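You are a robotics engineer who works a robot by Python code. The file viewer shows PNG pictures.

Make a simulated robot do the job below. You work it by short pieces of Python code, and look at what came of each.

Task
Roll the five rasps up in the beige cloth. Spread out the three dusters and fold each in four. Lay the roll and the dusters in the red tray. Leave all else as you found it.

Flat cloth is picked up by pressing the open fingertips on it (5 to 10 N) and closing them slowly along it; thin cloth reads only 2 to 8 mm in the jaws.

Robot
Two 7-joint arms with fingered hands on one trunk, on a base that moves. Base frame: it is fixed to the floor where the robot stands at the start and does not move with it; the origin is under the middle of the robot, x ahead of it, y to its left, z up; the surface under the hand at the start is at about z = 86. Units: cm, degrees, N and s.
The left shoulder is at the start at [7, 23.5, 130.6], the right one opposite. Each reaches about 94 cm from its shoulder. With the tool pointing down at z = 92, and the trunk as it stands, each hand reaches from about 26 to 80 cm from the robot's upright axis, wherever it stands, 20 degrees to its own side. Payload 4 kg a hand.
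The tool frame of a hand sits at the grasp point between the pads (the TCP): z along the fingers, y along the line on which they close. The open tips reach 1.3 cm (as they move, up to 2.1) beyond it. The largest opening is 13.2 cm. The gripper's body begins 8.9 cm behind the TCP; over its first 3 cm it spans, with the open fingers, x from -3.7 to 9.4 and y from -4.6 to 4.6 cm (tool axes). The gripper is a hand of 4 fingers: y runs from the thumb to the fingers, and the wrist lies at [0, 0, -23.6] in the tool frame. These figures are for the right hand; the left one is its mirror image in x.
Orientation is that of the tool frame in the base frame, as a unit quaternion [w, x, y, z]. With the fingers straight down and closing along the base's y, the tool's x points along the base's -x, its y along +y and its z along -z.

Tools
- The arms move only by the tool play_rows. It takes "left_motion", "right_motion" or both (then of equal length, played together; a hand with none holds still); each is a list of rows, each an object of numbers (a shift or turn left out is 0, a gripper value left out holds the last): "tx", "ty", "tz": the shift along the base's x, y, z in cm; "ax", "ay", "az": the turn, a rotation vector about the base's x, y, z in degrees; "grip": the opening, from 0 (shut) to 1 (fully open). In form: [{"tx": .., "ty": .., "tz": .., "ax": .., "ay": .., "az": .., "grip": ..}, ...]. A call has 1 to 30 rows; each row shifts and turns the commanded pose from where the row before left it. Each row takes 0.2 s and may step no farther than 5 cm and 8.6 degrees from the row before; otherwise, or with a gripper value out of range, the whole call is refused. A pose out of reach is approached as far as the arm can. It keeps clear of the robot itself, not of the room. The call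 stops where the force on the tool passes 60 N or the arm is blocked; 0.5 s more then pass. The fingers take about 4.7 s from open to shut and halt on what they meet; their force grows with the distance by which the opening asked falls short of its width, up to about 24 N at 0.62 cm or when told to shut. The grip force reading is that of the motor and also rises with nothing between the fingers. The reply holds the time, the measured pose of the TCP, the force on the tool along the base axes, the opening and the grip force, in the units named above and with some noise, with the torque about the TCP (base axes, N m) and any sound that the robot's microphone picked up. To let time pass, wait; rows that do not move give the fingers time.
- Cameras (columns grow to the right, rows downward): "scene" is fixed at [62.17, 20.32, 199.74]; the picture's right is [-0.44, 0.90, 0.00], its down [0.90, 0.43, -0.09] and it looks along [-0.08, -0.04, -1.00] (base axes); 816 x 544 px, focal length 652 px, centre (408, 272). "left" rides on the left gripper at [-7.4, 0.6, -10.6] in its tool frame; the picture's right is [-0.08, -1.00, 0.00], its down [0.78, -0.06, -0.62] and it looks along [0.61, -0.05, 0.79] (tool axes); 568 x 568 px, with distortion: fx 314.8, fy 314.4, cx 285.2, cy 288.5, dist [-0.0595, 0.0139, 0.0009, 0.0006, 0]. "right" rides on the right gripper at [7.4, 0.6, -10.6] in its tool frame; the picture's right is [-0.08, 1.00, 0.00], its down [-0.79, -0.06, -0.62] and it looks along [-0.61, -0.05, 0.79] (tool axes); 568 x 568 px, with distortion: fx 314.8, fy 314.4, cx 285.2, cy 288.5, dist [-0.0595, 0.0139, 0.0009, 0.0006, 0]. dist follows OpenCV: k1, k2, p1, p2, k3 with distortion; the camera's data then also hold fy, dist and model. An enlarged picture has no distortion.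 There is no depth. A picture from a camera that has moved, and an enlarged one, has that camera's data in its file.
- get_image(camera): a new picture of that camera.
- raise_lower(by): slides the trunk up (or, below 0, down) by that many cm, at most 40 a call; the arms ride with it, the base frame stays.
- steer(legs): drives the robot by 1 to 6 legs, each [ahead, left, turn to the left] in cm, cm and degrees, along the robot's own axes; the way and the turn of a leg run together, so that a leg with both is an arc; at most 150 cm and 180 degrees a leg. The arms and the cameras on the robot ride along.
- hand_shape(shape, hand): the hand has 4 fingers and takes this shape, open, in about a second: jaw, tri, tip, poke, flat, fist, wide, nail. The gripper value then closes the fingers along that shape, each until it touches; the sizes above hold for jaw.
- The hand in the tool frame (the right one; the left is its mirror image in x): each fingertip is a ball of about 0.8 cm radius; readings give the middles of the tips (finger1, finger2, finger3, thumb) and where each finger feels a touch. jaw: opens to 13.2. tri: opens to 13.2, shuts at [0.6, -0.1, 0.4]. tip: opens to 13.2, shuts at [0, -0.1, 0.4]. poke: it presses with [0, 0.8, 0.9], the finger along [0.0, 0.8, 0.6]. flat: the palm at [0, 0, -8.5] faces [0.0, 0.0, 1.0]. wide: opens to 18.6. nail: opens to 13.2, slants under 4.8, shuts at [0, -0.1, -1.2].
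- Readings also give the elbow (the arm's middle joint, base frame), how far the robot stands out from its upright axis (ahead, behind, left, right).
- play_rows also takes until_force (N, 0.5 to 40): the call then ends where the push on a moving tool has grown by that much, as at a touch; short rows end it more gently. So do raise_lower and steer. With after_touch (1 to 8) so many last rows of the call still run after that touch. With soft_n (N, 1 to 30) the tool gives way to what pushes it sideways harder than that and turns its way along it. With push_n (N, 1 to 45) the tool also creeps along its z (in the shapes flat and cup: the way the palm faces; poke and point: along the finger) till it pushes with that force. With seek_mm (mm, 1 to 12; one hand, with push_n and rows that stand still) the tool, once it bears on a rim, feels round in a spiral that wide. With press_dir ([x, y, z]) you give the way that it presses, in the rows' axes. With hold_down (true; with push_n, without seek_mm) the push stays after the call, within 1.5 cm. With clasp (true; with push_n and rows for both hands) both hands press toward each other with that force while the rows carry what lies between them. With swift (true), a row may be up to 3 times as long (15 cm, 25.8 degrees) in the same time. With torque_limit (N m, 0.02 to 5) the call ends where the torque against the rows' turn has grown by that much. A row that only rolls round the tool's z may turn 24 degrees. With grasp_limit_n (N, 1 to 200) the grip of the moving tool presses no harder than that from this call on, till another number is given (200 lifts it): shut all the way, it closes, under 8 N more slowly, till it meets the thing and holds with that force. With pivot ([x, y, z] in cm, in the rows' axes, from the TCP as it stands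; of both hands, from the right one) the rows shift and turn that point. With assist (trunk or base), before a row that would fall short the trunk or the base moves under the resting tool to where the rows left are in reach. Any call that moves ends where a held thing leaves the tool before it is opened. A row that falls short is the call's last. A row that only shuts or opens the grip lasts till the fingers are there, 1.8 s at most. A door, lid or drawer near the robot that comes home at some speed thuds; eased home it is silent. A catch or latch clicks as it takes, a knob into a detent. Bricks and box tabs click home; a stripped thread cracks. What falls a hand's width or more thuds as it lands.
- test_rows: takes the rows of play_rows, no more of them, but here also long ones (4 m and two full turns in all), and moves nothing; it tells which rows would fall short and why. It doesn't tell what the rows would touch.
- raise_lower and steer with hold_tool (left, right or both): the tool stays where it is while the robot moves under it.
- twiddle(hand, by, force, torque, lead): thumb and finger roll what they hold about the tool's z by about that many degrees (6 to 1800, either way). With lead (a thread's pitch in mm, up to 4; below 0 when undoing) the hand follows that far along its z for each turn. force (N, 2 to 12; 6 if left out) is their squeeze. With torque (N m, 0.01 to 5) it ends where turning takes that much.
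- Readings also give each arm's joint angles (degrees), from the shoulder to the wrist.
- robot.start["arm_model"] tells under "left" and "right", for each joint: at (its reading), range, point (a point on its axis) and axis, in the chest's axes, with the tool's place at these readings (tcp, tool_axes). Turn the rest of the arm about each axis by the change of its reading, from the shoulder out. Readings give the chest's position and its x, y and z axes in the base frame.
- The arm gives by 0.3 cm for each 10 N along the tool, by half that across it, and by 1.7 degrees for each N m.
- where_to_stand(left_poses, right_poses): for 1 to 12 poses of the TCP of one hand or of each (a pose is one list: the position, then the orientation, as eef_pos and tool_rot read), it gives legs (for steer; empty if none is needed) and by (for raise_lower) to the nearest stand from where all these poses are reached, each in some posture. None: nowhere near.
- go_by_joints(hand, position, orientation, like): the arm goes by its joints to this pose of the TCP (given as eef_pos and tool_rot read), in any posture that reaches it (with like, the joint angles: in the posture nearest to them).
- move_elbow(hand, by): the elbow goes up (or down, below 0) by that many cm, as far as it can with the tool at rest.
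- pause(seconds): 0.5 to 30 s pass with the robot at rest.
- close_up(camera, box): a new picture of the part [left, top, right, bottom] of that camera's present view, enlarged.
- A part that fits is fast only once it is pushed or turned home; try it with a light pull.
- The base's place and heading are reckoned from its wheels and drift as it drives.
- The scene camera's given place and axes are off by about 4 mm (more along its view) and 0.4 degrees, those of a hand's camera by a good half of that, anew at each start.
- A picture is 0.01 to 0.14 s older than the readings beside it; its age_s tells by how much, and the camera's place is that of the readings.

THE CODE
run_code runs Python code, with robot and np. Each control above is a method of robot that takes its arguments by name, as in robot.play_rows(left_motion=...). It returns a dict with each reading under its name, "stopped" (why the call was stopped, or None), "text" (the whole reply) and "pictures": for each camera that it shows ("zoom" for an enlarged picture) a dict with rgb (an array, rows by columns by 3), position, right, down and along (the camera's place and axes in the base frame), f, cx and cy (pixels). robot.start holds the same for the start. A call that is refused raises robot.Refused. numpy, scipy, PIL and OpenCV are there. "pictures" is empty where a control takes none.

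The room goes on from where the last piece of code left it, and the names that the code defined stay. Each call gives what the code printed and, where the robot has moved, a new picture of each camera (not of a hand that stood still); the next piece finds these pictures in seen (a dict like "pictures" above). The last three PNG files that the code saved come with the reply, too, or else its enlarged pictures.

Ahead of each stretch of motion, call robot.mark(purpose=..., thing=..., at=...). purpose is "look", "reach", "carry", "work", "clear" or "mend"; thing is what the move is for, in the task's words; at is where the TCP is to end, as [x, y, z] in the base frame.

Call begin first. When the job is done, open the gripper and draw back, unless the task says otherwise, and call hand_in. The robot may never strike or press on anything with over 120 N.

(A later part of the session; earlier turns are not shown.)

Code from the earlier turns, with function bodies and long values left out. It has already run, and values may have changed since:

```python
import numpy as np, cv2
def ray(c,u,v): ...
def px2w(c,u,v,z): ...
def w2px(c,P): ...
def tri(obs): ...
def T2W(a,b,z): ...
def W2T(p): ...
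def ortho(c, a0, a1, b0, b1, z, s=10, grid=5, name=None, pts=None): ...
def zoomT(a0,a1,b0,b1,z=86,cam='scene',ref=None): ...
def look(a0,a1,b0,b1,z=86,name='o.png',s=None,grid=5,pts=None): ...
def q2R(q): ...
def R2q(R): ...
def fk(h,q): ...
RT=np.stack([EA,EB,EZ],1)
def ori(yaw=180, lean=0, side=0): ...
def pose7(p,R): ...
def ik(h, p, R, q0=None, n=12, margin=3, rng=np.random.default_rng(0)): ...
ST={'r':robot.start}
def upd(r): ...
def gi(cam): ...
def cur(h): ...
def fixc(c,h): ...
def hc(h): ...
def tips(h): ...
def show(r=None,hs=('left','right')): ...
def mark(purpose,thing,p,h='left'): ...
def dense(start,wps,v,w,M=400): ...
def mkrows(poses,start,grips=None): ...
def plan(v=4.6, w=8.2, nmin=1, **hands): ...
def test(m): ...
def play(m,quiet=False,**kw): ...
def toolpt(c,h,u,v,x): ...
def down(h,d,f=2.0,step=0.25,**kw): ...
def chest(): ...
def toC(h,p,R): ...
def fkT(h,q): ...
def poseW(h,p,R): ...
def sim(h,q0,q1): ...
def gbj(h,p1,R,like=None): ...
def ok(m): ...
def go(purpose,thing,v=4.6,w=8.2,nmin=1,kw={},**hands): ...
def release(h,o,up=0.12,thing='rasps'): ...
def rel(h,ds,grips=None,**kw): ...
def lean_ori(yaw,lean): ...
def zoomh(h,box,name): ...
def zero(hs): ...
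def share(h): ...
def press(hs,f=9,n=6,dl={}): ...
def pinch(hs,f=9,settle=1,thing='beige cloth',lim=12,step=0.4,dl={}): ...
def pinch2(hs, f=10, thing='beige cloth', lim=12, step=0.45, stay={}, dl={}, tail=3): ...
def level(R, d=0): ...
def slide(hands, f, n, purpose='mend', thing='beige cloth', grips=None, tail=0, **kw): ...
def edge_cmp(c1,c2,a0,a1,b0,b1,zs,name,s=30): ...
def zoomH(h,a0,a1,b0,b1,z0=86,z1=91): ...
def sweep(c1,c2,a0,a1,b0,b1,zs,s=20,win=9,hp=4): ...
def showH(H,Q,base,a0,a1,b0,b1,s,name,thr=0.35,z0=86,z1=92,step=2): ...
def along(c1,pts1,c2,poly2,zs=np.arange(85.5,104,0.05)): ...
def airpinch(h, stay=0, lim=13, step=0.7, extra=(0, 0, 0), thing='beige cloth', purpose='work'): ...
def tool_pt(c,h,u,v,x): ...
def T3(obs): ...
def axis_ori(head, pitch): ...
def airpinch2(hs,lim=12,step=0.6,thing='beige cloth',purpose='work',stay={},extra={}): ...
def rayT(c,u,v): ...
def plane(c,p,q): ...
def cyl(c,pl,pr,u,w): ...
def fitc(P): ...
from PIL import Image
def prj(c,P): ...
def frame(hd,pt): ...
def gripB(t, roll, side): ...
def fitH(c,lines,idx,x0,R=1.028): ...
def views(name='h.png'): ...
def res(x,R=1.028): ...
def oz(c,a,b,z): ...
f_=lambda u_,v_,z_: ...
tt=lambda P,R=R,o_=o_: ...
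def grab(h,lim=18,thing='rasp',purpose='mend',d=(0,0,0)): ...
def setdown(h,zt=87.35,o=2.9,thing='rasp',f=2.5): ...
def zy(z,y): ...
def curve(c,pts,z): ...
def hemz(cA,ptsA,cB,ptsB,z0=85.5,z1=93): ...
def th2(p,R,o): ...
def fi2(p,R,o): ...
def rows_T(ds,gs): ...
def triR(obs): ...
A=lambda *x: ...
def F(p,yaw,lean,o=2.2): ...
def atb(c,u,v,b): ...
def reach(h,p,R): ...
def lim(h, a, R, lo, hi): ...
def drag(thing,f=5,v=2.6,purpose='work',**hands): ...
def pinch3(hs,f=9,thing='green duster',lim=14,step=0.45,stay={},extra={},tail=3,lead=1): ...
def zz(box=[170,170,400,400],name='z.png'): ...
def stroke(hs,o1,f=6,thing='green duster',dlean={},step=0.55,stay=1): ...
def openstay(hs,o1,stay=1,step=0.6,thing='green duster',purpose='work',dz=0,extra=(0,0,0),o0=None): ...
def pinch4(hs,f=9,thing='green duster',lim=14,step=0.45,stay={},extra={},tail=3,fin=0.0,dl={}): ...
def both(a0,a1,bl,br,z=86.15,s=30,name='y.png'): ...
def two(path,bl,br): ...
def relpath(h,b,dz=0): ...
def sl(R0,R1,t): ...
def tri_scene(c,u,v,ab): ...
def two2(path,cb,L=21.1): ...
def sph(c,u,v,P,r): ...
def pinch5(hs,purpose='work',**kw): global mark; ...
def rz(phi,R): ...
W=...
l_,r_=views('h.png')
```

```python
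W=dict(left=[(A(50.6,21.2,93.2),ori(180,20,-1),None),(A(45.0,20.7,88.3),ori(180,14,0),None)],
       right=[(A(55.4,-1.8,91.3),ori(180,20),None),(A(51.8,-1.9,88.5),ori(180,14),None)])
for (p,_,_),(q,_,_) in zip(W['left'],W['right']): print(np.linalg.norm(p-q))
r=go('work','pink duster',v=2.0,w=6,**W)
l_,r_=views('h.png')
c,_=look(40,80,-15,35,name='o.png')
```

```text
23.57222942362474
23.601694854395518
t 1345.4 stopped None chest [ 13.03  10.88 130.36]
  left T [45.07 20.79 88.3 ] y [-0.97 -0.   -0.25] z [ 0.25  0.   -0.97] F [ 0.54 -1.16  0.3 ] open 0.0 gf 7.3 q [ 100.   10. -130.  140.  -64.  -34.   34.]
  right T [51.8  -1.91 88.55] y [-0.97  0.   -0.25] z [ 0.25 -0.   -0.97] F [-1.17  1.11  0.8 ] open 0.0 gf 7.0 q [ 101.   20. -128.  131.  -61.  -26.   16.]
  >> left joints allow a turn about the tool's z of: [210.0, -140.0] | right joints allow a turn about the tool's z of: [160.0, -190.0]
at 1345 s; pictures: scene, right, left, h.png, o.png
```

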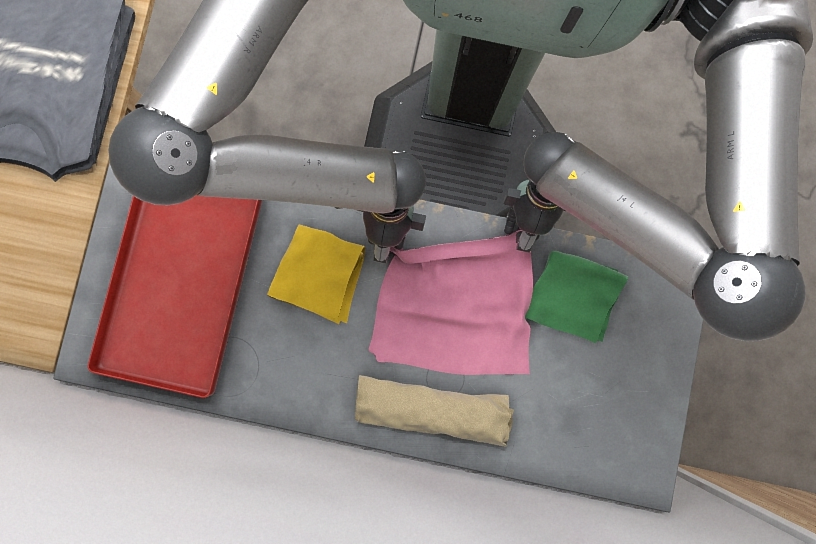

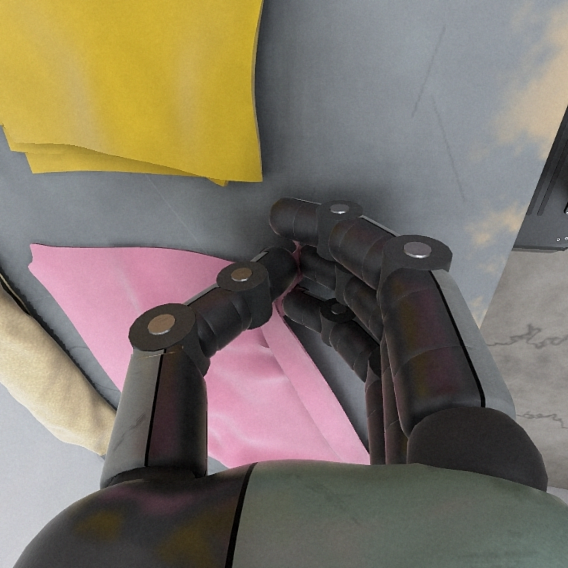

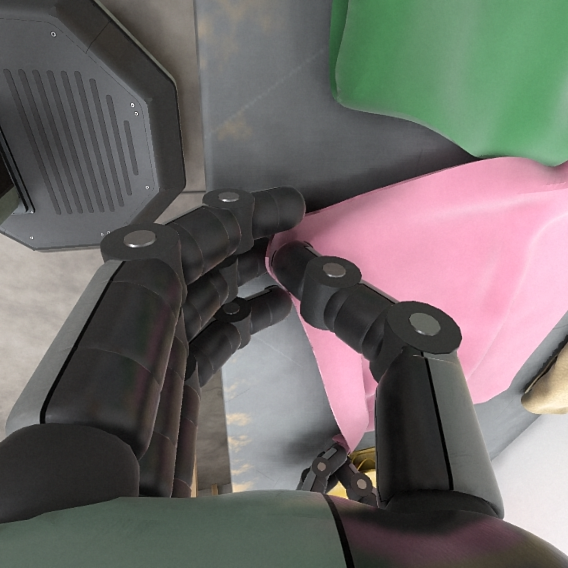

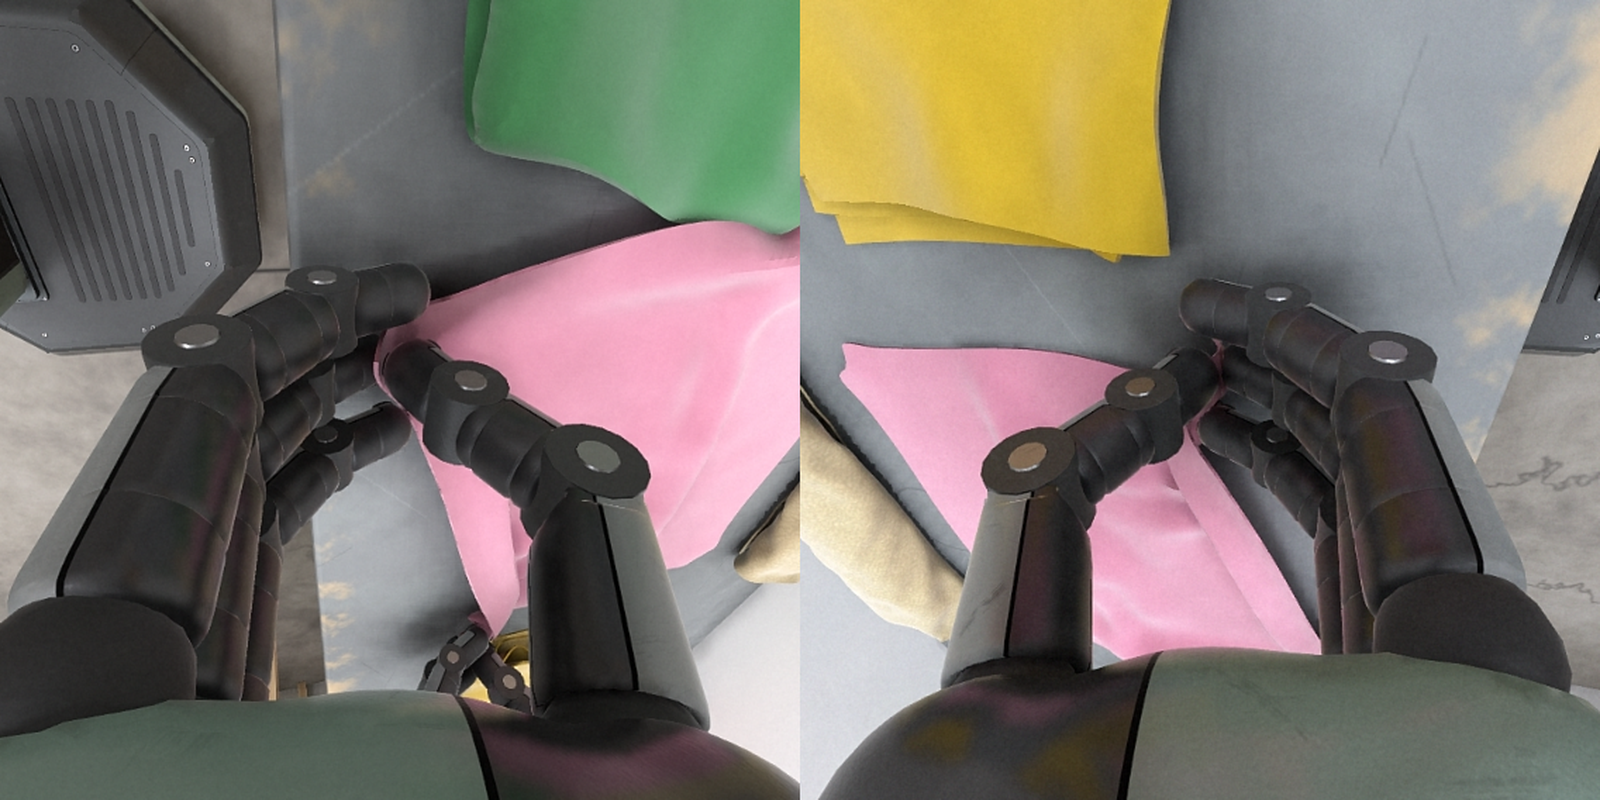

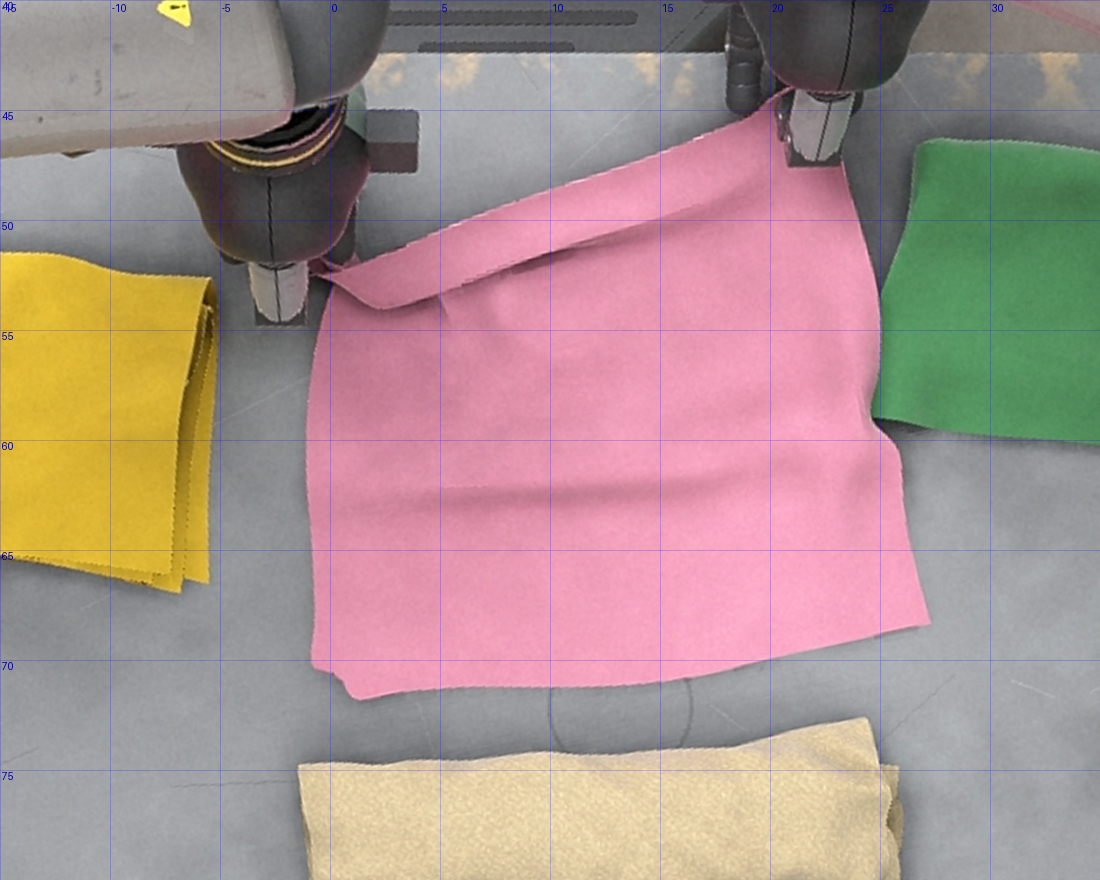

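```python
p,R=cur('right')
W=dict(right=[(p+A(-0.3,0,0.1),ori(180,12),2.0),(p+A(-0.8,0,0.5),ori(180,8),3.6),(p+A(-2.0,-1.0,7.5),ori(180,0),3.6)])
r=go('clear','pink duster',v=2.0,w=6,nmin=2,**W)
r_=hc('right');Image.fromarray(r_['rgb']).resize((900,900),Image.LANCZOS).save('h.png')
ortho(r_,42,62,-10,14,86.5,s=40,grid=2,name='z.png')
c,_=look(40,80,-15,35,name='o.png')
```

```text
t 1347.3 stopped None chest [ 13.01  10.88 130.19]
  right T [49.83 -2.99 96.09] y [-1.   -0.    0.01] z [-0.01  0.   -1.  ] F [-0.36 -0.22  1.  ] open 3.59 gf 0.1 q [ 112.   28. -120.  132.  -62.    2.   10.]
  >> right joints allow a turn about the tool's z of: [160.0, -180.0]
at 1347 s; pictures: scene, right, h.png, z.png, o.png
```

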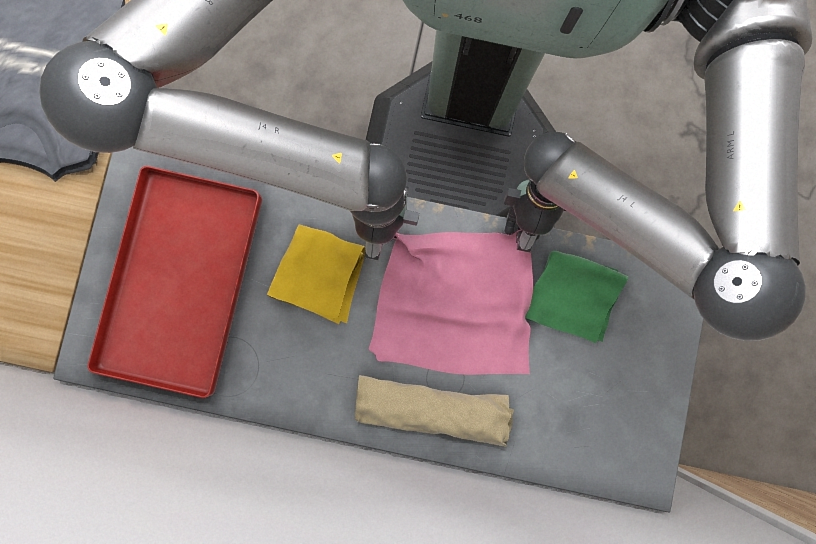

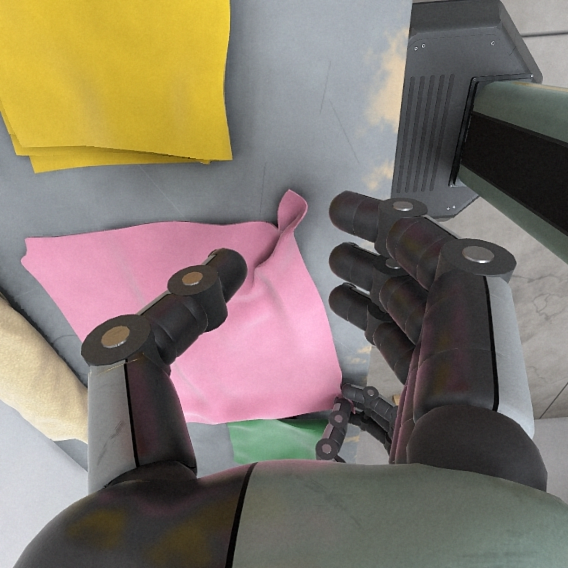

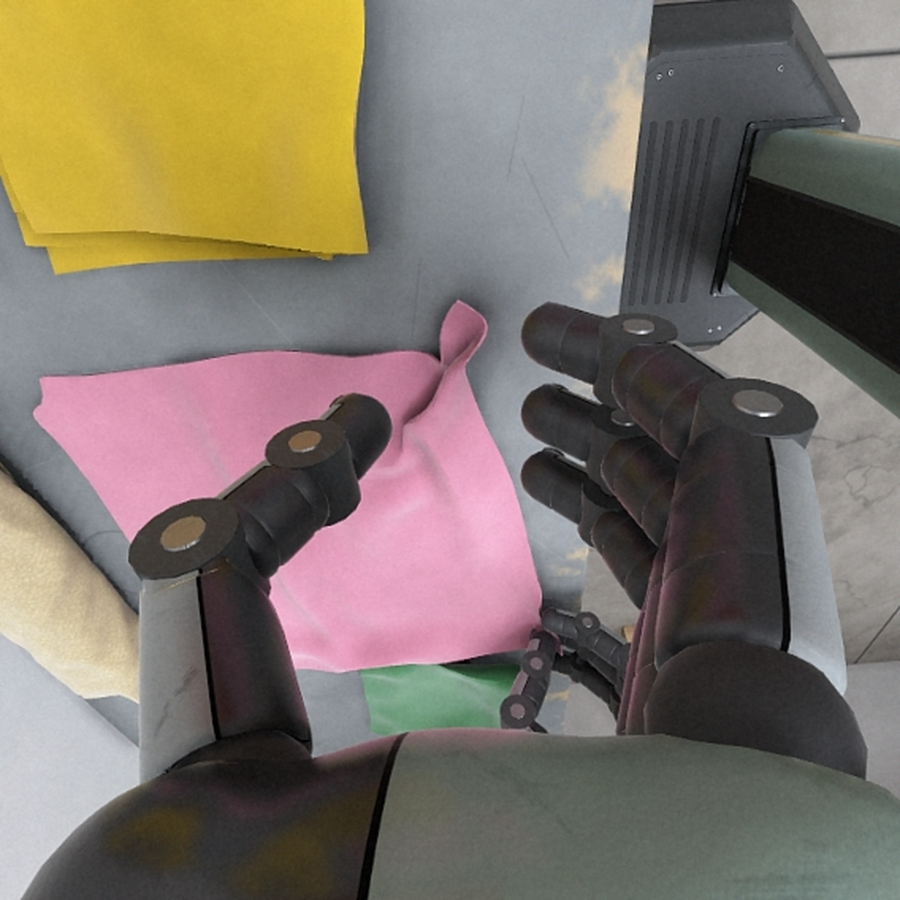

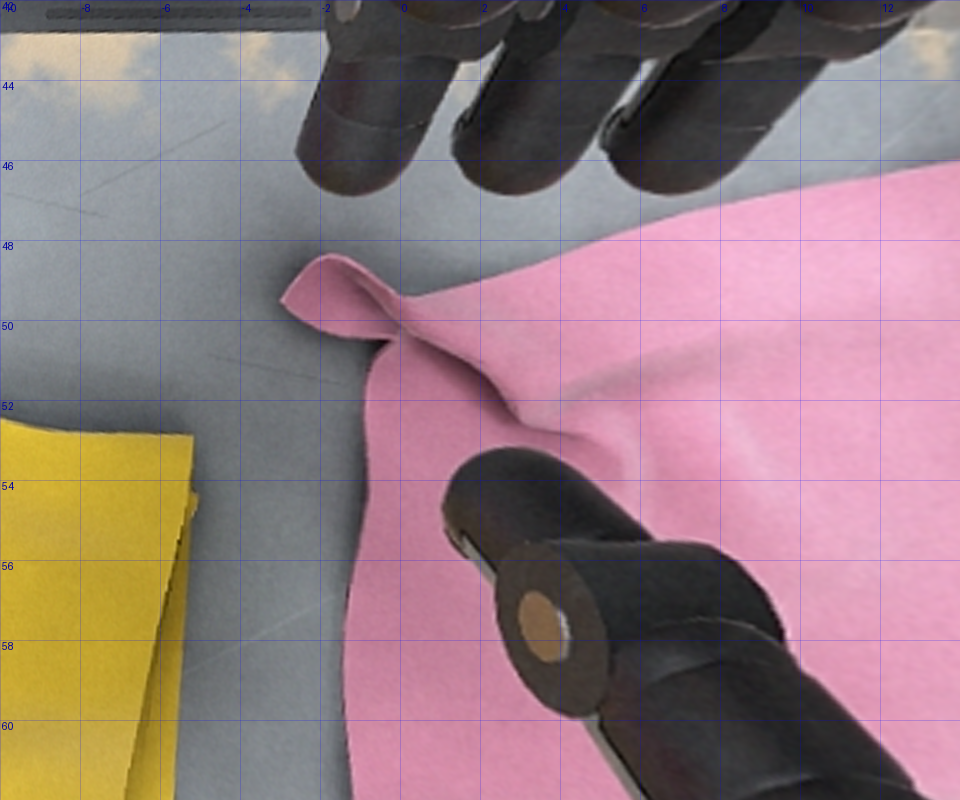

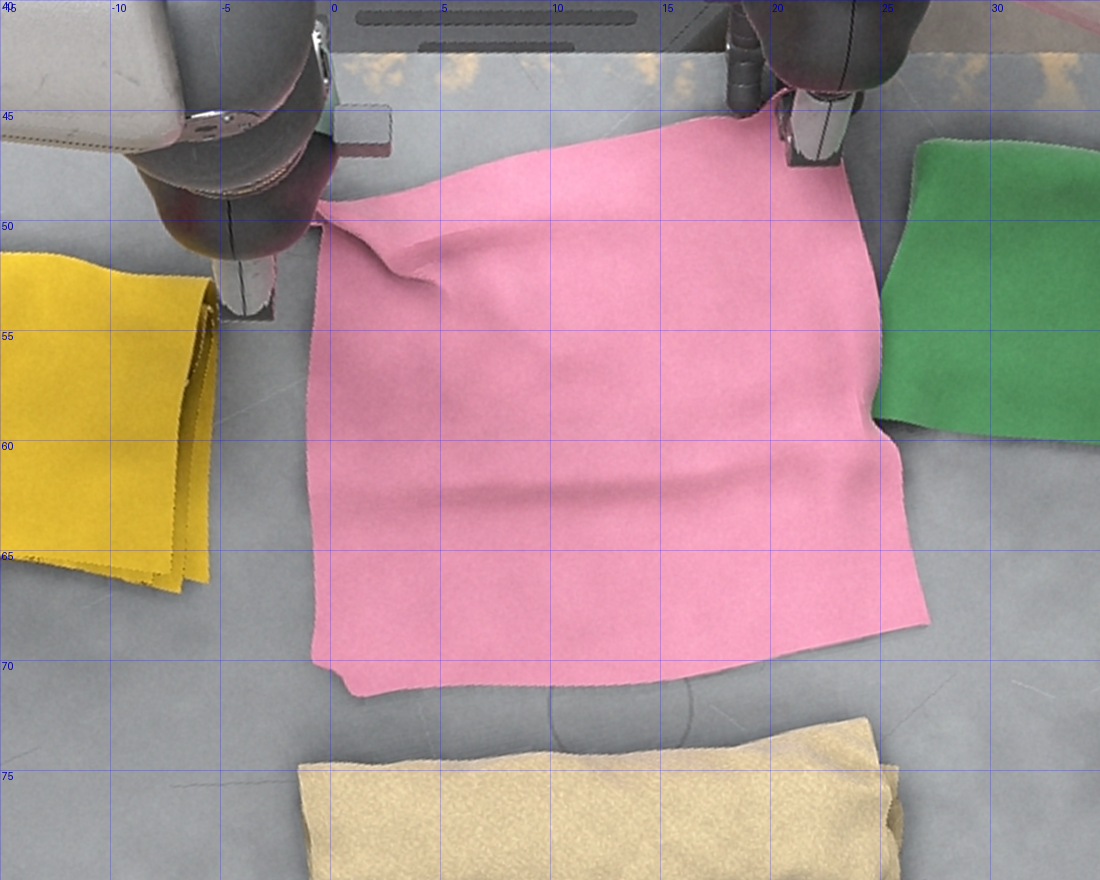

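```python
z=zoomh('right',[235,175,335,275],'z1.png')
zl=zoomh('left',[280,390,400,510],'z2.png')
```

```text
at 1347 s; pictures: z1.png, z2.png
```

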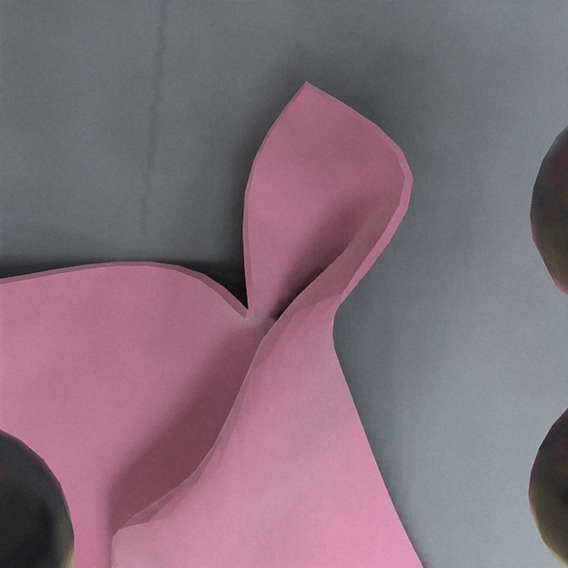

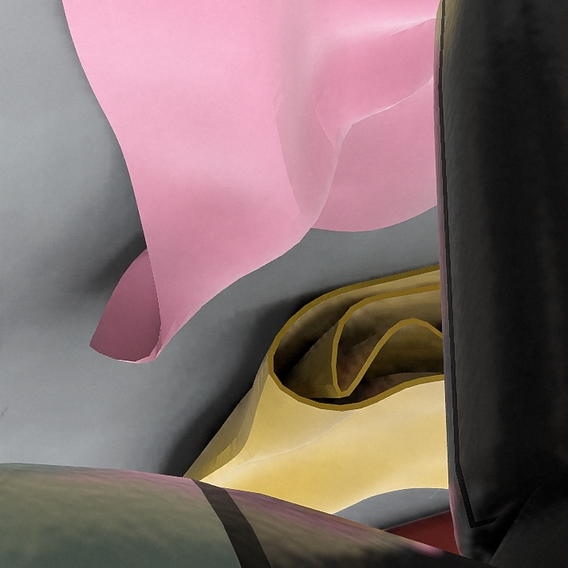

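```python
R=ori(215,0);o=2.2
P=th2(A(52.8,0.35,0),R,o);P[2]=89.2
r=go('reach','pink duster',v=3,w=8,right=[(P+A(0,0,2.5),R,o),(P,R,o)])
zero(['right']);print(tips('right'))
z=zoomh('right',[200,160,380,340],'z1.png')
```

```text
t 1349.2 stopped None chest [ 13.05  10.91 130.21]
  right T [51.09 -0.74 89.09] y [-0.82 -0.57 -0.  ] z [-0.    0.01 -1.  ] F [-0.68  0.16  1.  ] open 2.3 gf 0.2 q [ 104.   21. -126.  124.  -57.   -5.  -28.]
  >> right joints allow a turn about the tool's z of: [200.0, -150.0]
[[50.88 -3.68 88.61]
 [49.62 -1.81 88.61]
 [48.23  0.06 88.53]
 [52.73  0.46 88.78]]
at 1349 s; pictures: scene, right, z1.png
```

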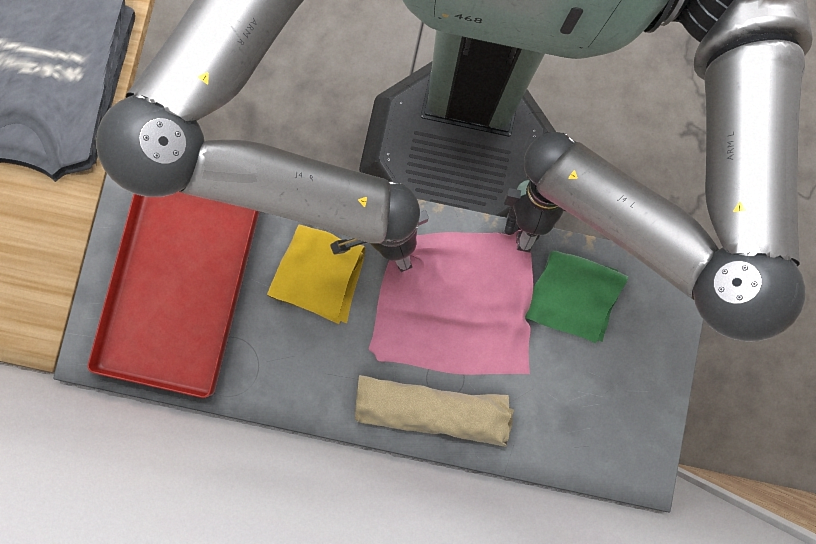

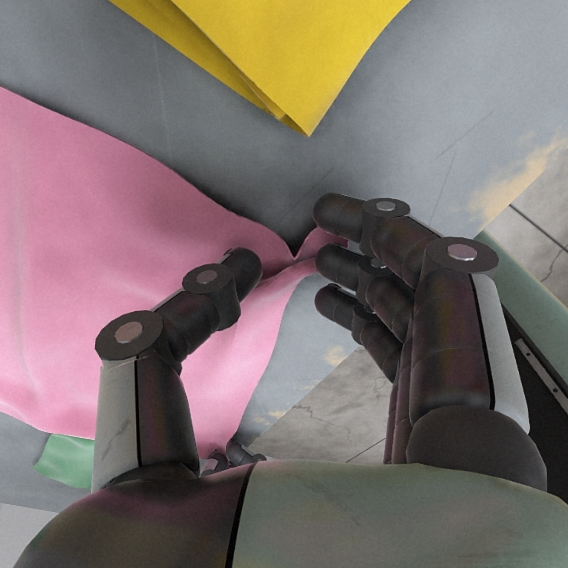

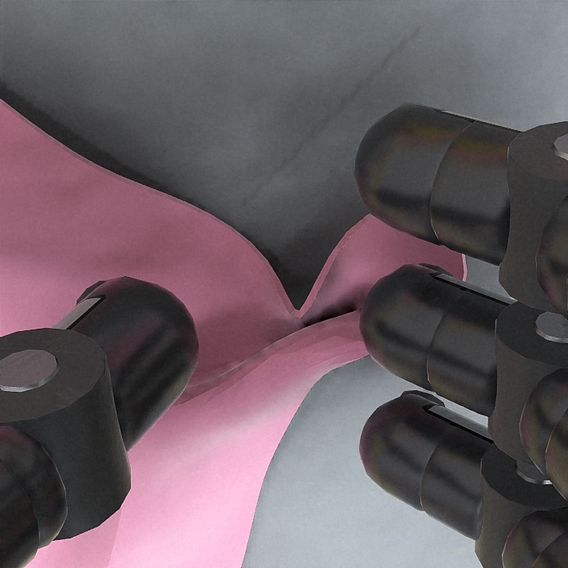

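```python
mark('work','pink duster',cur('right')[0]-A(0,0,1.5),'right')
r=rel('right',[(0,0,-0.7),(0,0,-0.6)])
r=press(['right'],8,6)
z=zoomh('right',[200,160,380,340],'z1.png')
```

```text
t 1350.1 stopped None chest [ 13.04  10.91 130.21]
  right T [51.08 -0.77 87.86] y [-0.82 -0.57 -0.  ] z [-0.    0.01 -1.  ] F [-0.36 -0.22  0.5 ] open 2.3 gf 0.1 q [ 102.   20. -127.  123.  -56.   -7.  -28.]
  >> right joints allow a turn about the tool's z of: [200.0, -150.0]
right thumb share,F,x (1.06, 7.8, 0.5) z 87.48 tips z [0.46 0.48 0.57 0.29] [0.11, -0.27, 0.0] None
at 1352 s; pictures: scene, right, z1.png
```

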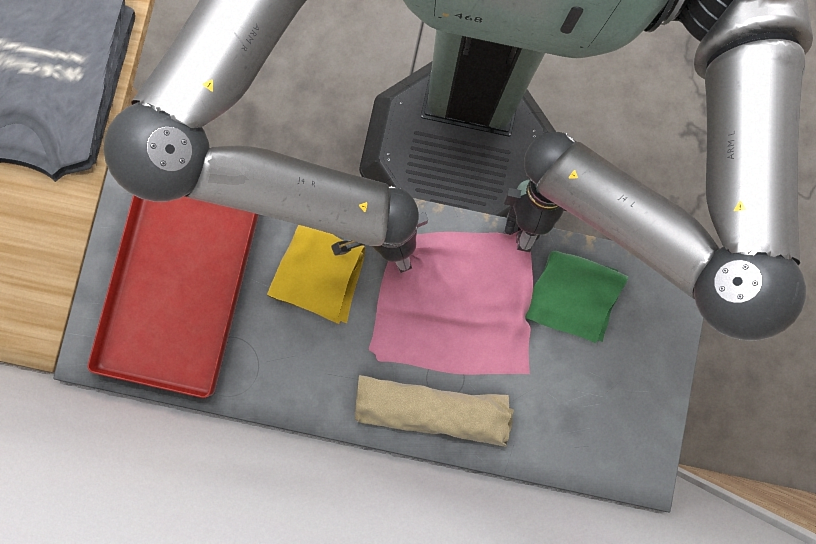

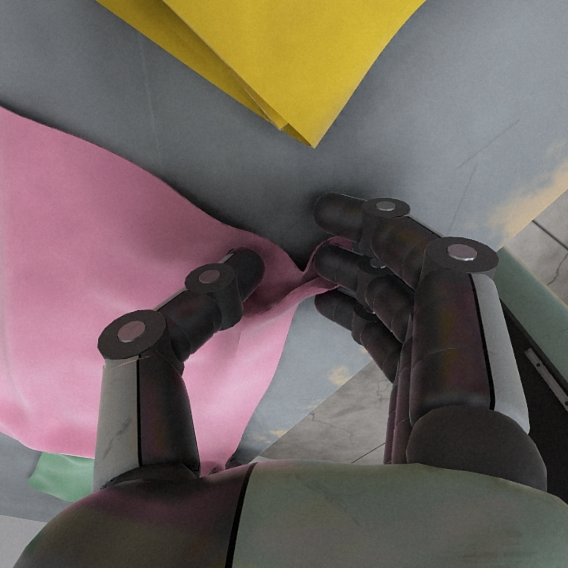

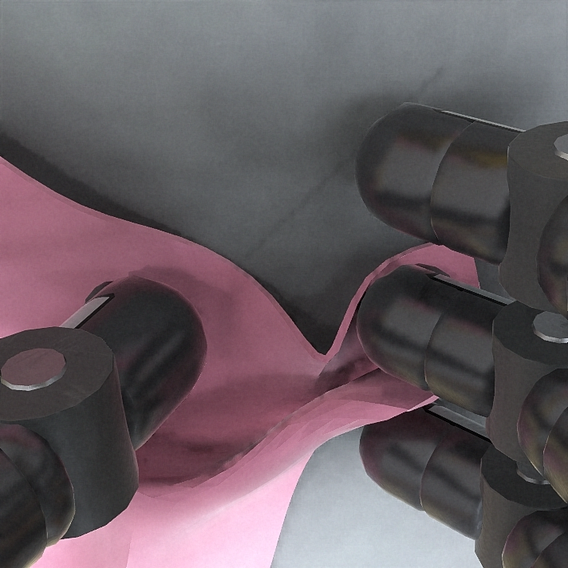

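```python
r=press(['right'],10,5,dl={'right':-3})
z=zoomh('right',[200,160,380,340],'z1.png')
```

```text
right thumb share,F,x (0.11, 8.1, -0.8) z 87.46000000000001 tips z [0.46 0.56 0.57 0.28] [-0.05, 0.0, 0.01] None
at 1353 s; pictures: scene, z1.png
```

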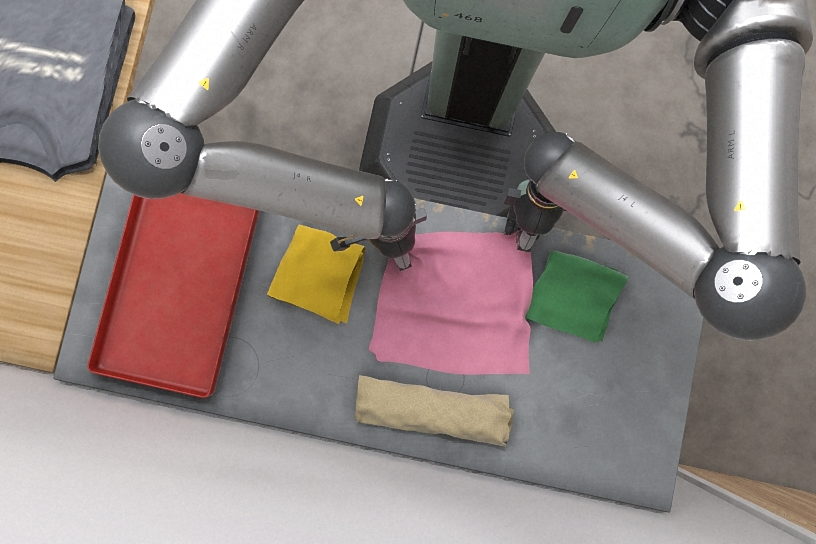

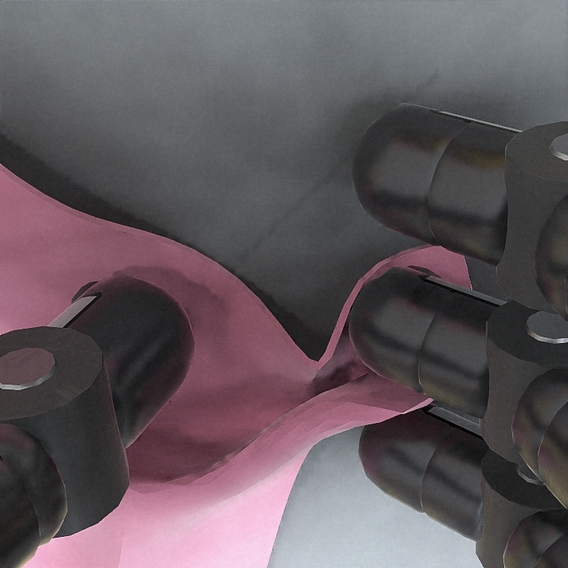

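```python
def stretch(h,o1,f=10,dl=0,stay=1,step=0.45,extra=(0,0,0),thing='pink duster',purpose='work',o0=None):
    R=q2R(ST['r'][h+'_tool_rot']);o=o0 or ST['r'][h+'_opening'];n=int(np.ceil((o1-o)/step));g=np.linspace(o,o1,n+1)
    u=R[:,1]*stay/2;u[2]=0;e=RT@np.array(extra,float)/n
    a=R[:,0]*dl;a=a*(-1 if (np.cross(R[:,0],-R[:,1])@R[:,2])<0 else 1)
    rows=[dict(ax=float(a[0]),ay=float(a[1]),az=float(a[2])),{'tz':0}]
    rows+=[dict(tx=float(u[0]*(g[i]-g[i-1])+e[0]),ty=float(u[1]*(g[i]-g[i-1])+e[1]),grip=float(g[i]/13.2)) for i in range(1,n+1)]+[{'tz':0}]*2
    mark(purpose,thing,cur(h)[0],h);r=upd(robot.play_rows(**{h+'_motion':rows},push_n=f));show(r,[h]);print(share(h),tips(h));return r
r=stretch('right',5.0,f=10,dl=1.2,extra=(-0.3,0.4,0),o0=2.2)
z=zoomh('right',[180,140,400,360],'z1.png')
c,_=look(40,80,-15,35,name='o.png')
```

```text
t 1355.6 stopped None chest [ 12.97  10.95 130.23]
  right T [49.67 -1.1  87.48] y [-0.82 -0.57 -0.02] z [ 0.02  0.01 -1.  ] F [ 0.65  0.15 12.7 ] open 5.15 gf 0.0 q [ 102.   21. -127.  126.  -56.  -10.  -27.]
  >> left_mean force: [-0.07, 0.08, -0.08] | right_mean force: [1.2, 1.0, 11.79] | right_touch: [-, -, [-2.29, 3.57, 1.49], -] | right joints allow a turn about the tool's z of: [200.0, -150.0]
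(-0.08, 11.7, -1.2) [[48.25 -4.85 86.9 ]
 [46.72 -3.14 86.81]
 [45.42 -1.19 86.85]
 [52.6   0.87 87.2 ]]
at 1356 s; pictures: scene, right, z1.png, o.png
```

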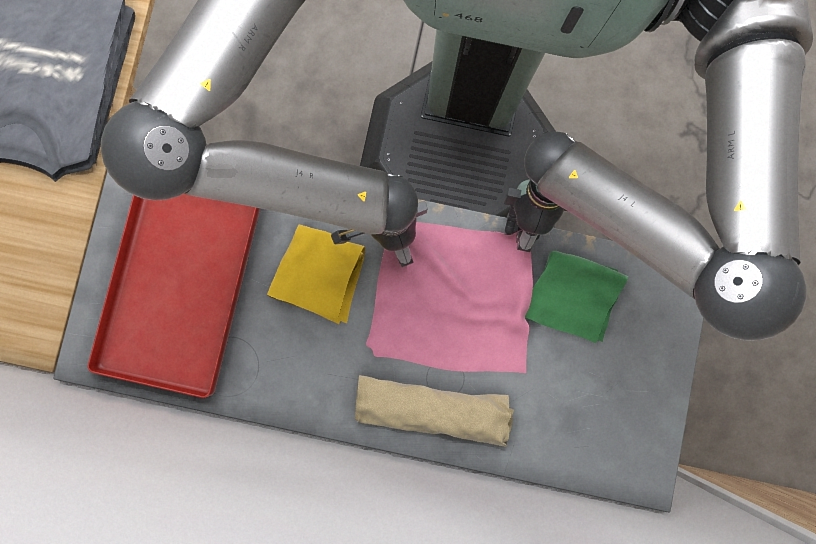

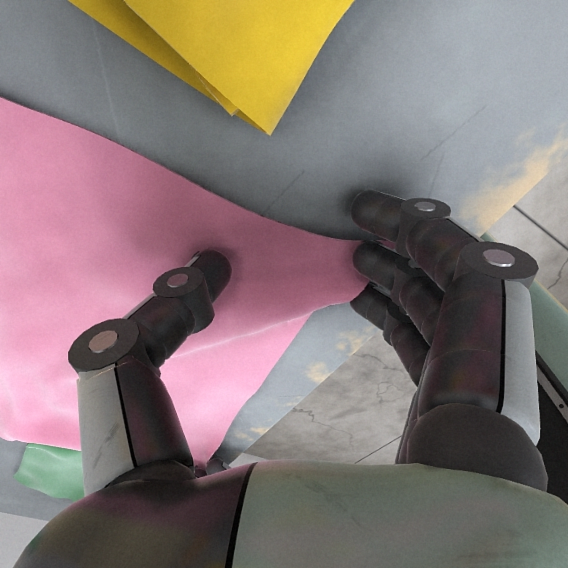

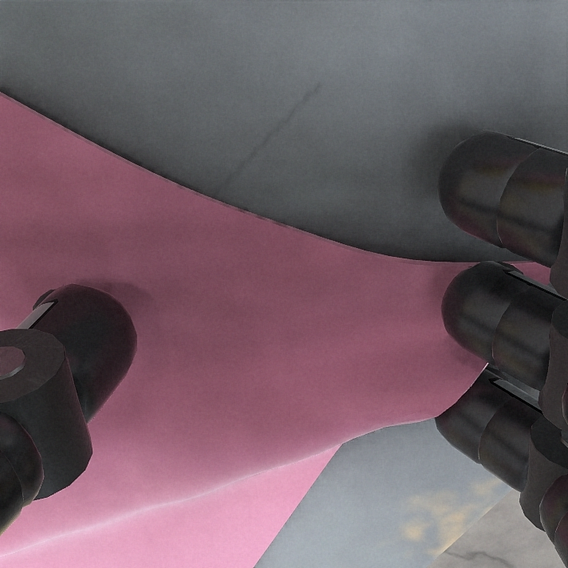

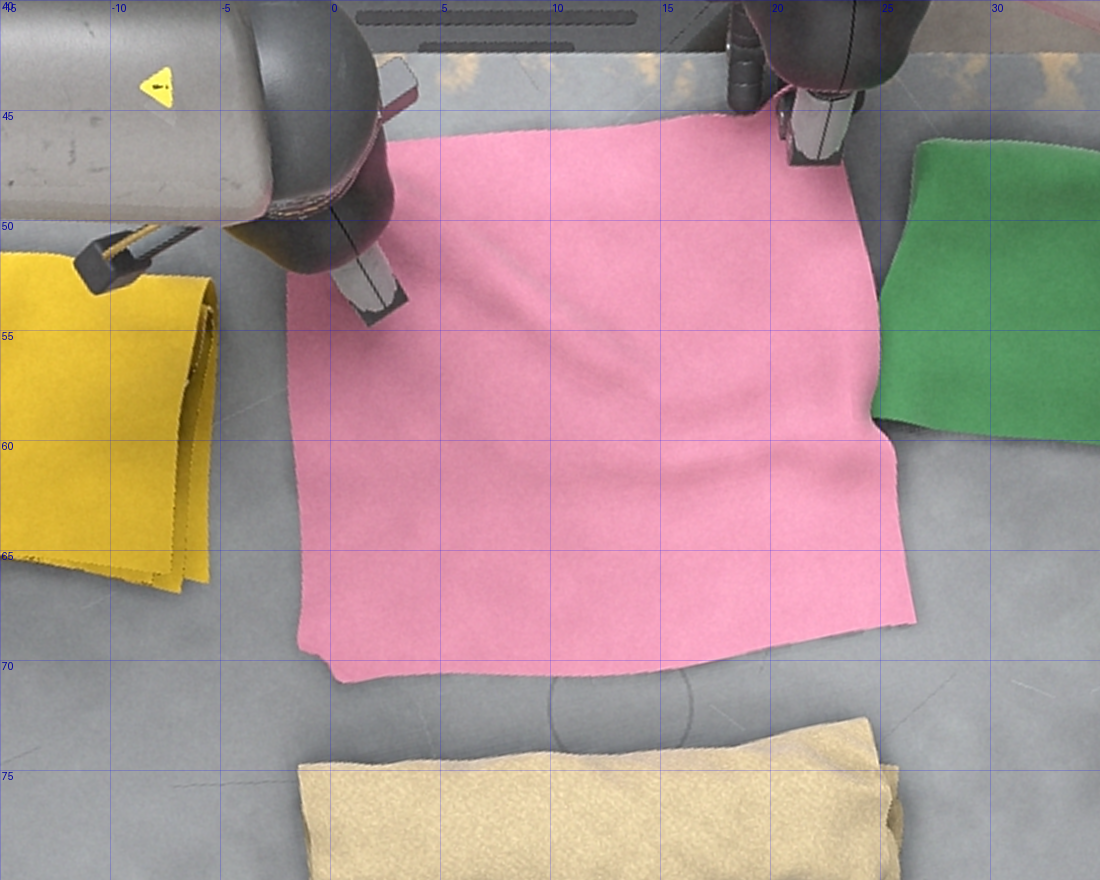

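```python
t=tips('left')[3];print(t)
R1=ori(180,12);R2=ori(180,6)
mark('clear','pink duster',cur('left')[0],'left')
pr,Rr=cur('right')
r=go('clear','pink duster',v=1.2,w=6,nmin=4,left=[(th2(A(t[0]-0.2,t[1]+0.2,88.1),R1,2.2),R1,2.2),(th2(A(t[0]-1.0,t[1]+0.6,87.8),R2,3.2),R2,3.2)],right=[(pr+A(0,0,1.2),Rr,5.0),(pr+A(0,0,2.6),Rr,4.6)])
pl,Rl=cur('left');pr,Rr=cur('right')
r=go('reach','pink duster',v=3.5,w=8,left=[(pl+A(1,0,4),ori(181,3),4.0),(A(52,20.5,93.5),ori(184,0),4.0),(A(56.3,20.7,91),ori(185.5,-1.2),4.0)],right=[(pr+A(1.5,0.3,2.5),ori(207,0),4.0),(A(55,0.8,93.5),ori(194,0),4.0),(A(58.3,1.3,91),ori(185.5,-0.3),4.0)])
c,_=look(40,80,-15,35,name='o.png')
both(42,74,(10,30),(-8,12),s=26)
```

```text
[45.54 20.84 88.27]
t 1357.1 stopped None chest [ 13.04  10.93 130.23]
  left T [41.98 21.45 87.99] y [-0.99 -0.   -0.1 ] z [ 0.1   0.   -0.99] F [-0.34  0.29 -0.1 ] open 3.2 gf 0.0 q [  98.   16. -128.  141.  -62.  -27.   27.]
  right T [49.62 -1.18 89.66] y [-0.82 -0.57 -0.03] z [ 0.03  0.02 -1.  ] F [-0.72 -0.44  0.8 ] open 4.61 gf 0.0 q [ 104.   22. -126.  128.  -57.   -9.  -25.]
  >> left joints allow a turn about the tool's z of: [200.0, -140.0] | right joints allow a turn about the tool's z of: [200.0, -150.0]
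t 1359.2 stopped None chest [ 13.11  10.94 130.21]
  left T [56.25 20.68 90.97] y [-1.   -0.09  0.03] z [-0.03 -0.   -1.  ] F [-0.15  0.24  0.2 ] open 3.96 gf 0.0 q [ 105.   24. -124.  116.  -59.    2.    4.]
  right T [58.31  1.3  91.03] y [-1.   -0.09 -0.  ] z [ 0.    0.01 -1.  ] F [-0.46 -0.2   1.  ] open 4.17 gf 0.1 q [ 104.   19. -122.  111.  -60.    3.   -6.]
  >> left joints allow a turn about the tool's z of: [180.0, -170.0] | right joints allow a turn about the tool's z of: [180.0, -170.0]
at 1359 s; pictures: scene, right, left, o.png, y.png
```

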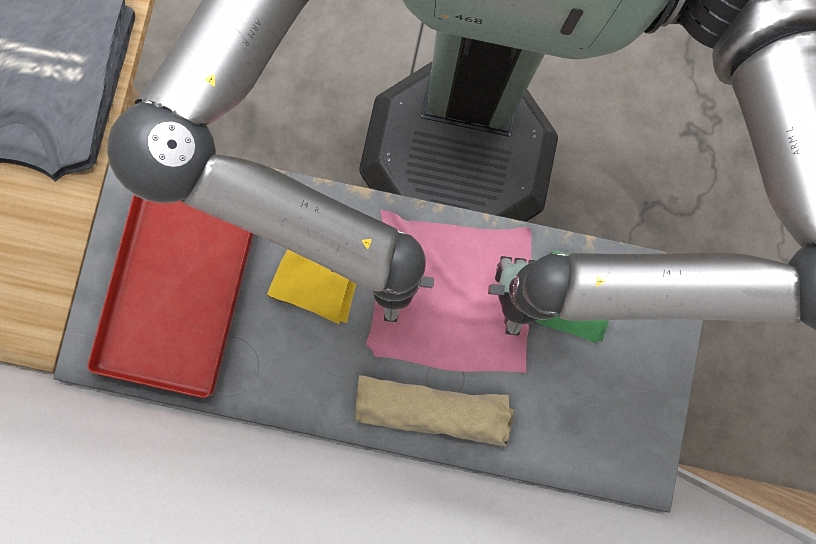

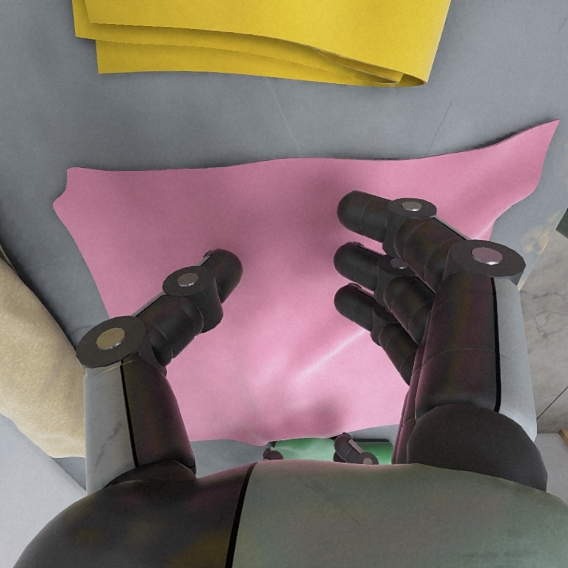

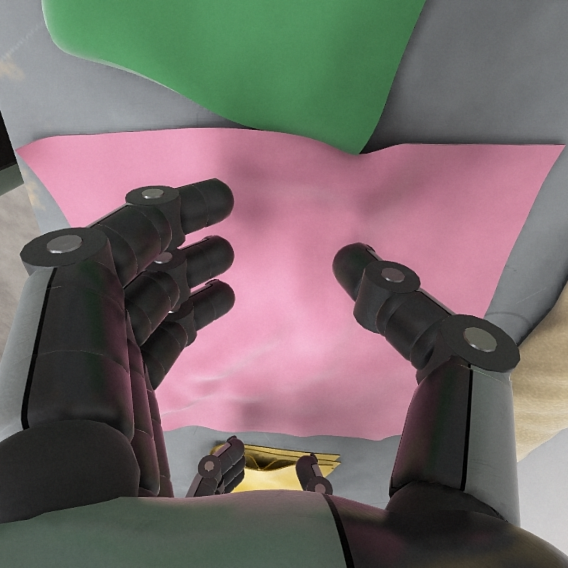

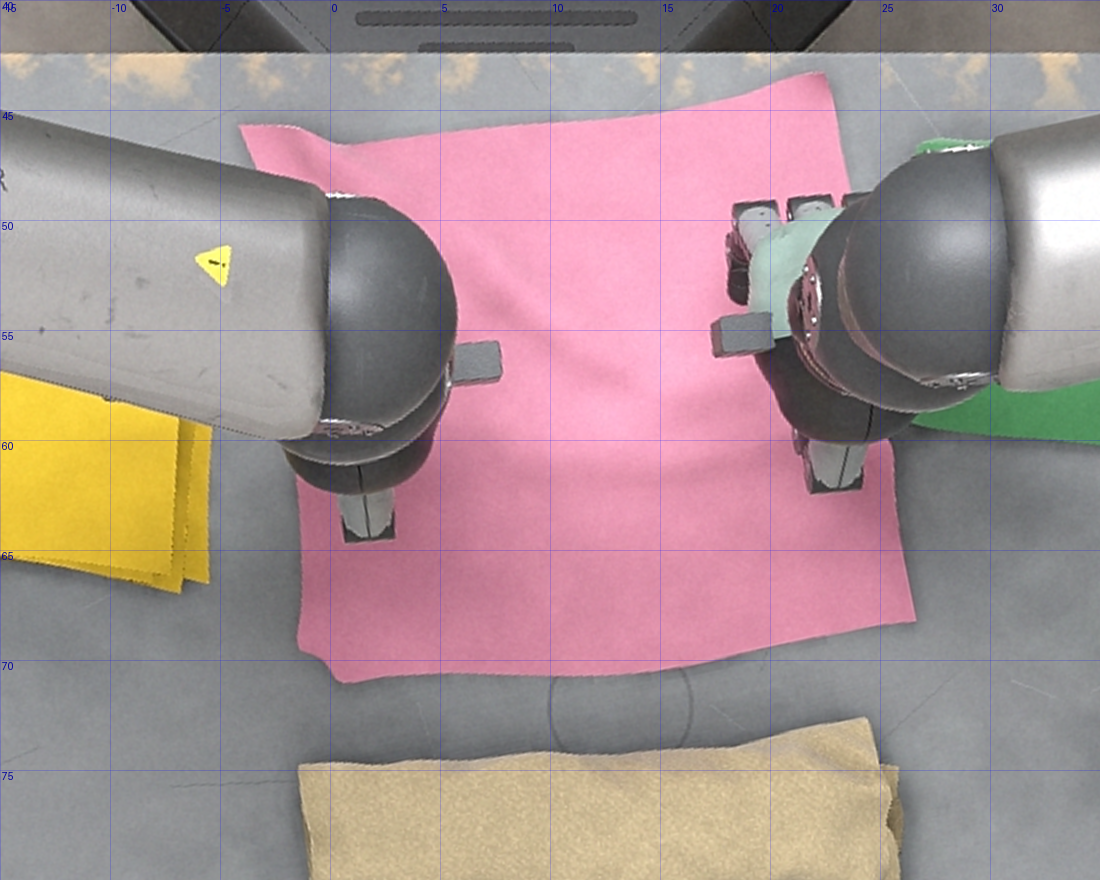

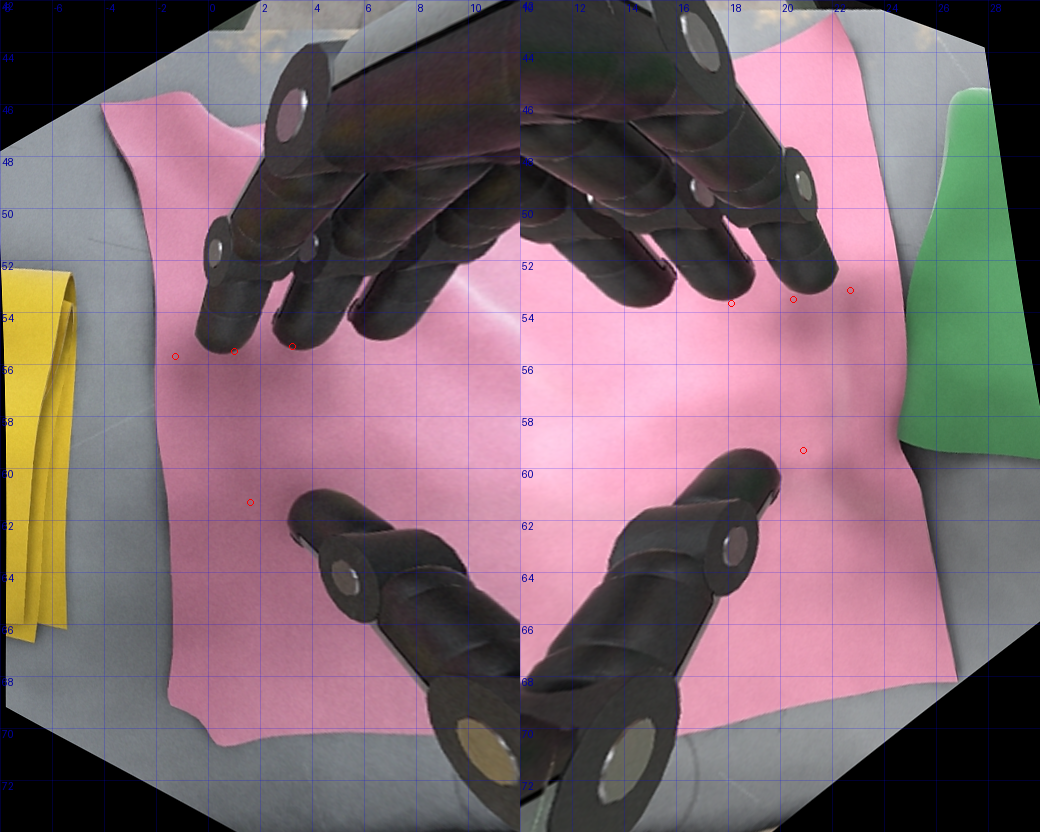

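```python
zero(['left','right'])
r=go('reach','pink duster',v=2.0,w=6,left=[(A(56.2,20.7,87.6),ori(185.5,-1.2),4.0)],right=[(A(58.45,1.4,87.75),ori(185.5,-0.3),4.0)])
r=press(['left','right'],9,6)
l_,r_=views('h.png')
```

```text
t 1360.2 stopped None chest [ 13.08  10.9  130.02]
  left T [56.21 20.7  87.6 ] y [-0.99 -0.1   0.02] z [-0.02 -0.   -1.  ] F [-0.22 -0.05  0.  ] open 3.96 gf 0.2 q [ 102.   22. -126.  114.  -56.   -2.    3.]
  right T [58.44  1.44 87.76] y [-1.   -0.09  0.01] z [-0.01 -0.   -1.  ] F [-0.65 -0.15  1.  ] open 4.17 gf 0.1 q [ 100.   17. -123.  107.  -59.    1.   -8.]
  >> left joints allow a turn about the tool's z of: [180.0, -170.0] | right joints allow a turn about the tool's z of: [190.0, -170.0]
left thumb share,F,x (0.27, 8.8, -0.9) z 87.31 tips z [0.5  0.49 0.52 0.31] [0.02, 0.12, 0.0] None
right thumb share,F,x (0.38, 6.9, 0.2) z 87.42 tips z [0.5  0.45 0.53 0.35] [0.02, -0.02, 0.01] None
at 1362 s; pictures: scene, right, left, h.png
```

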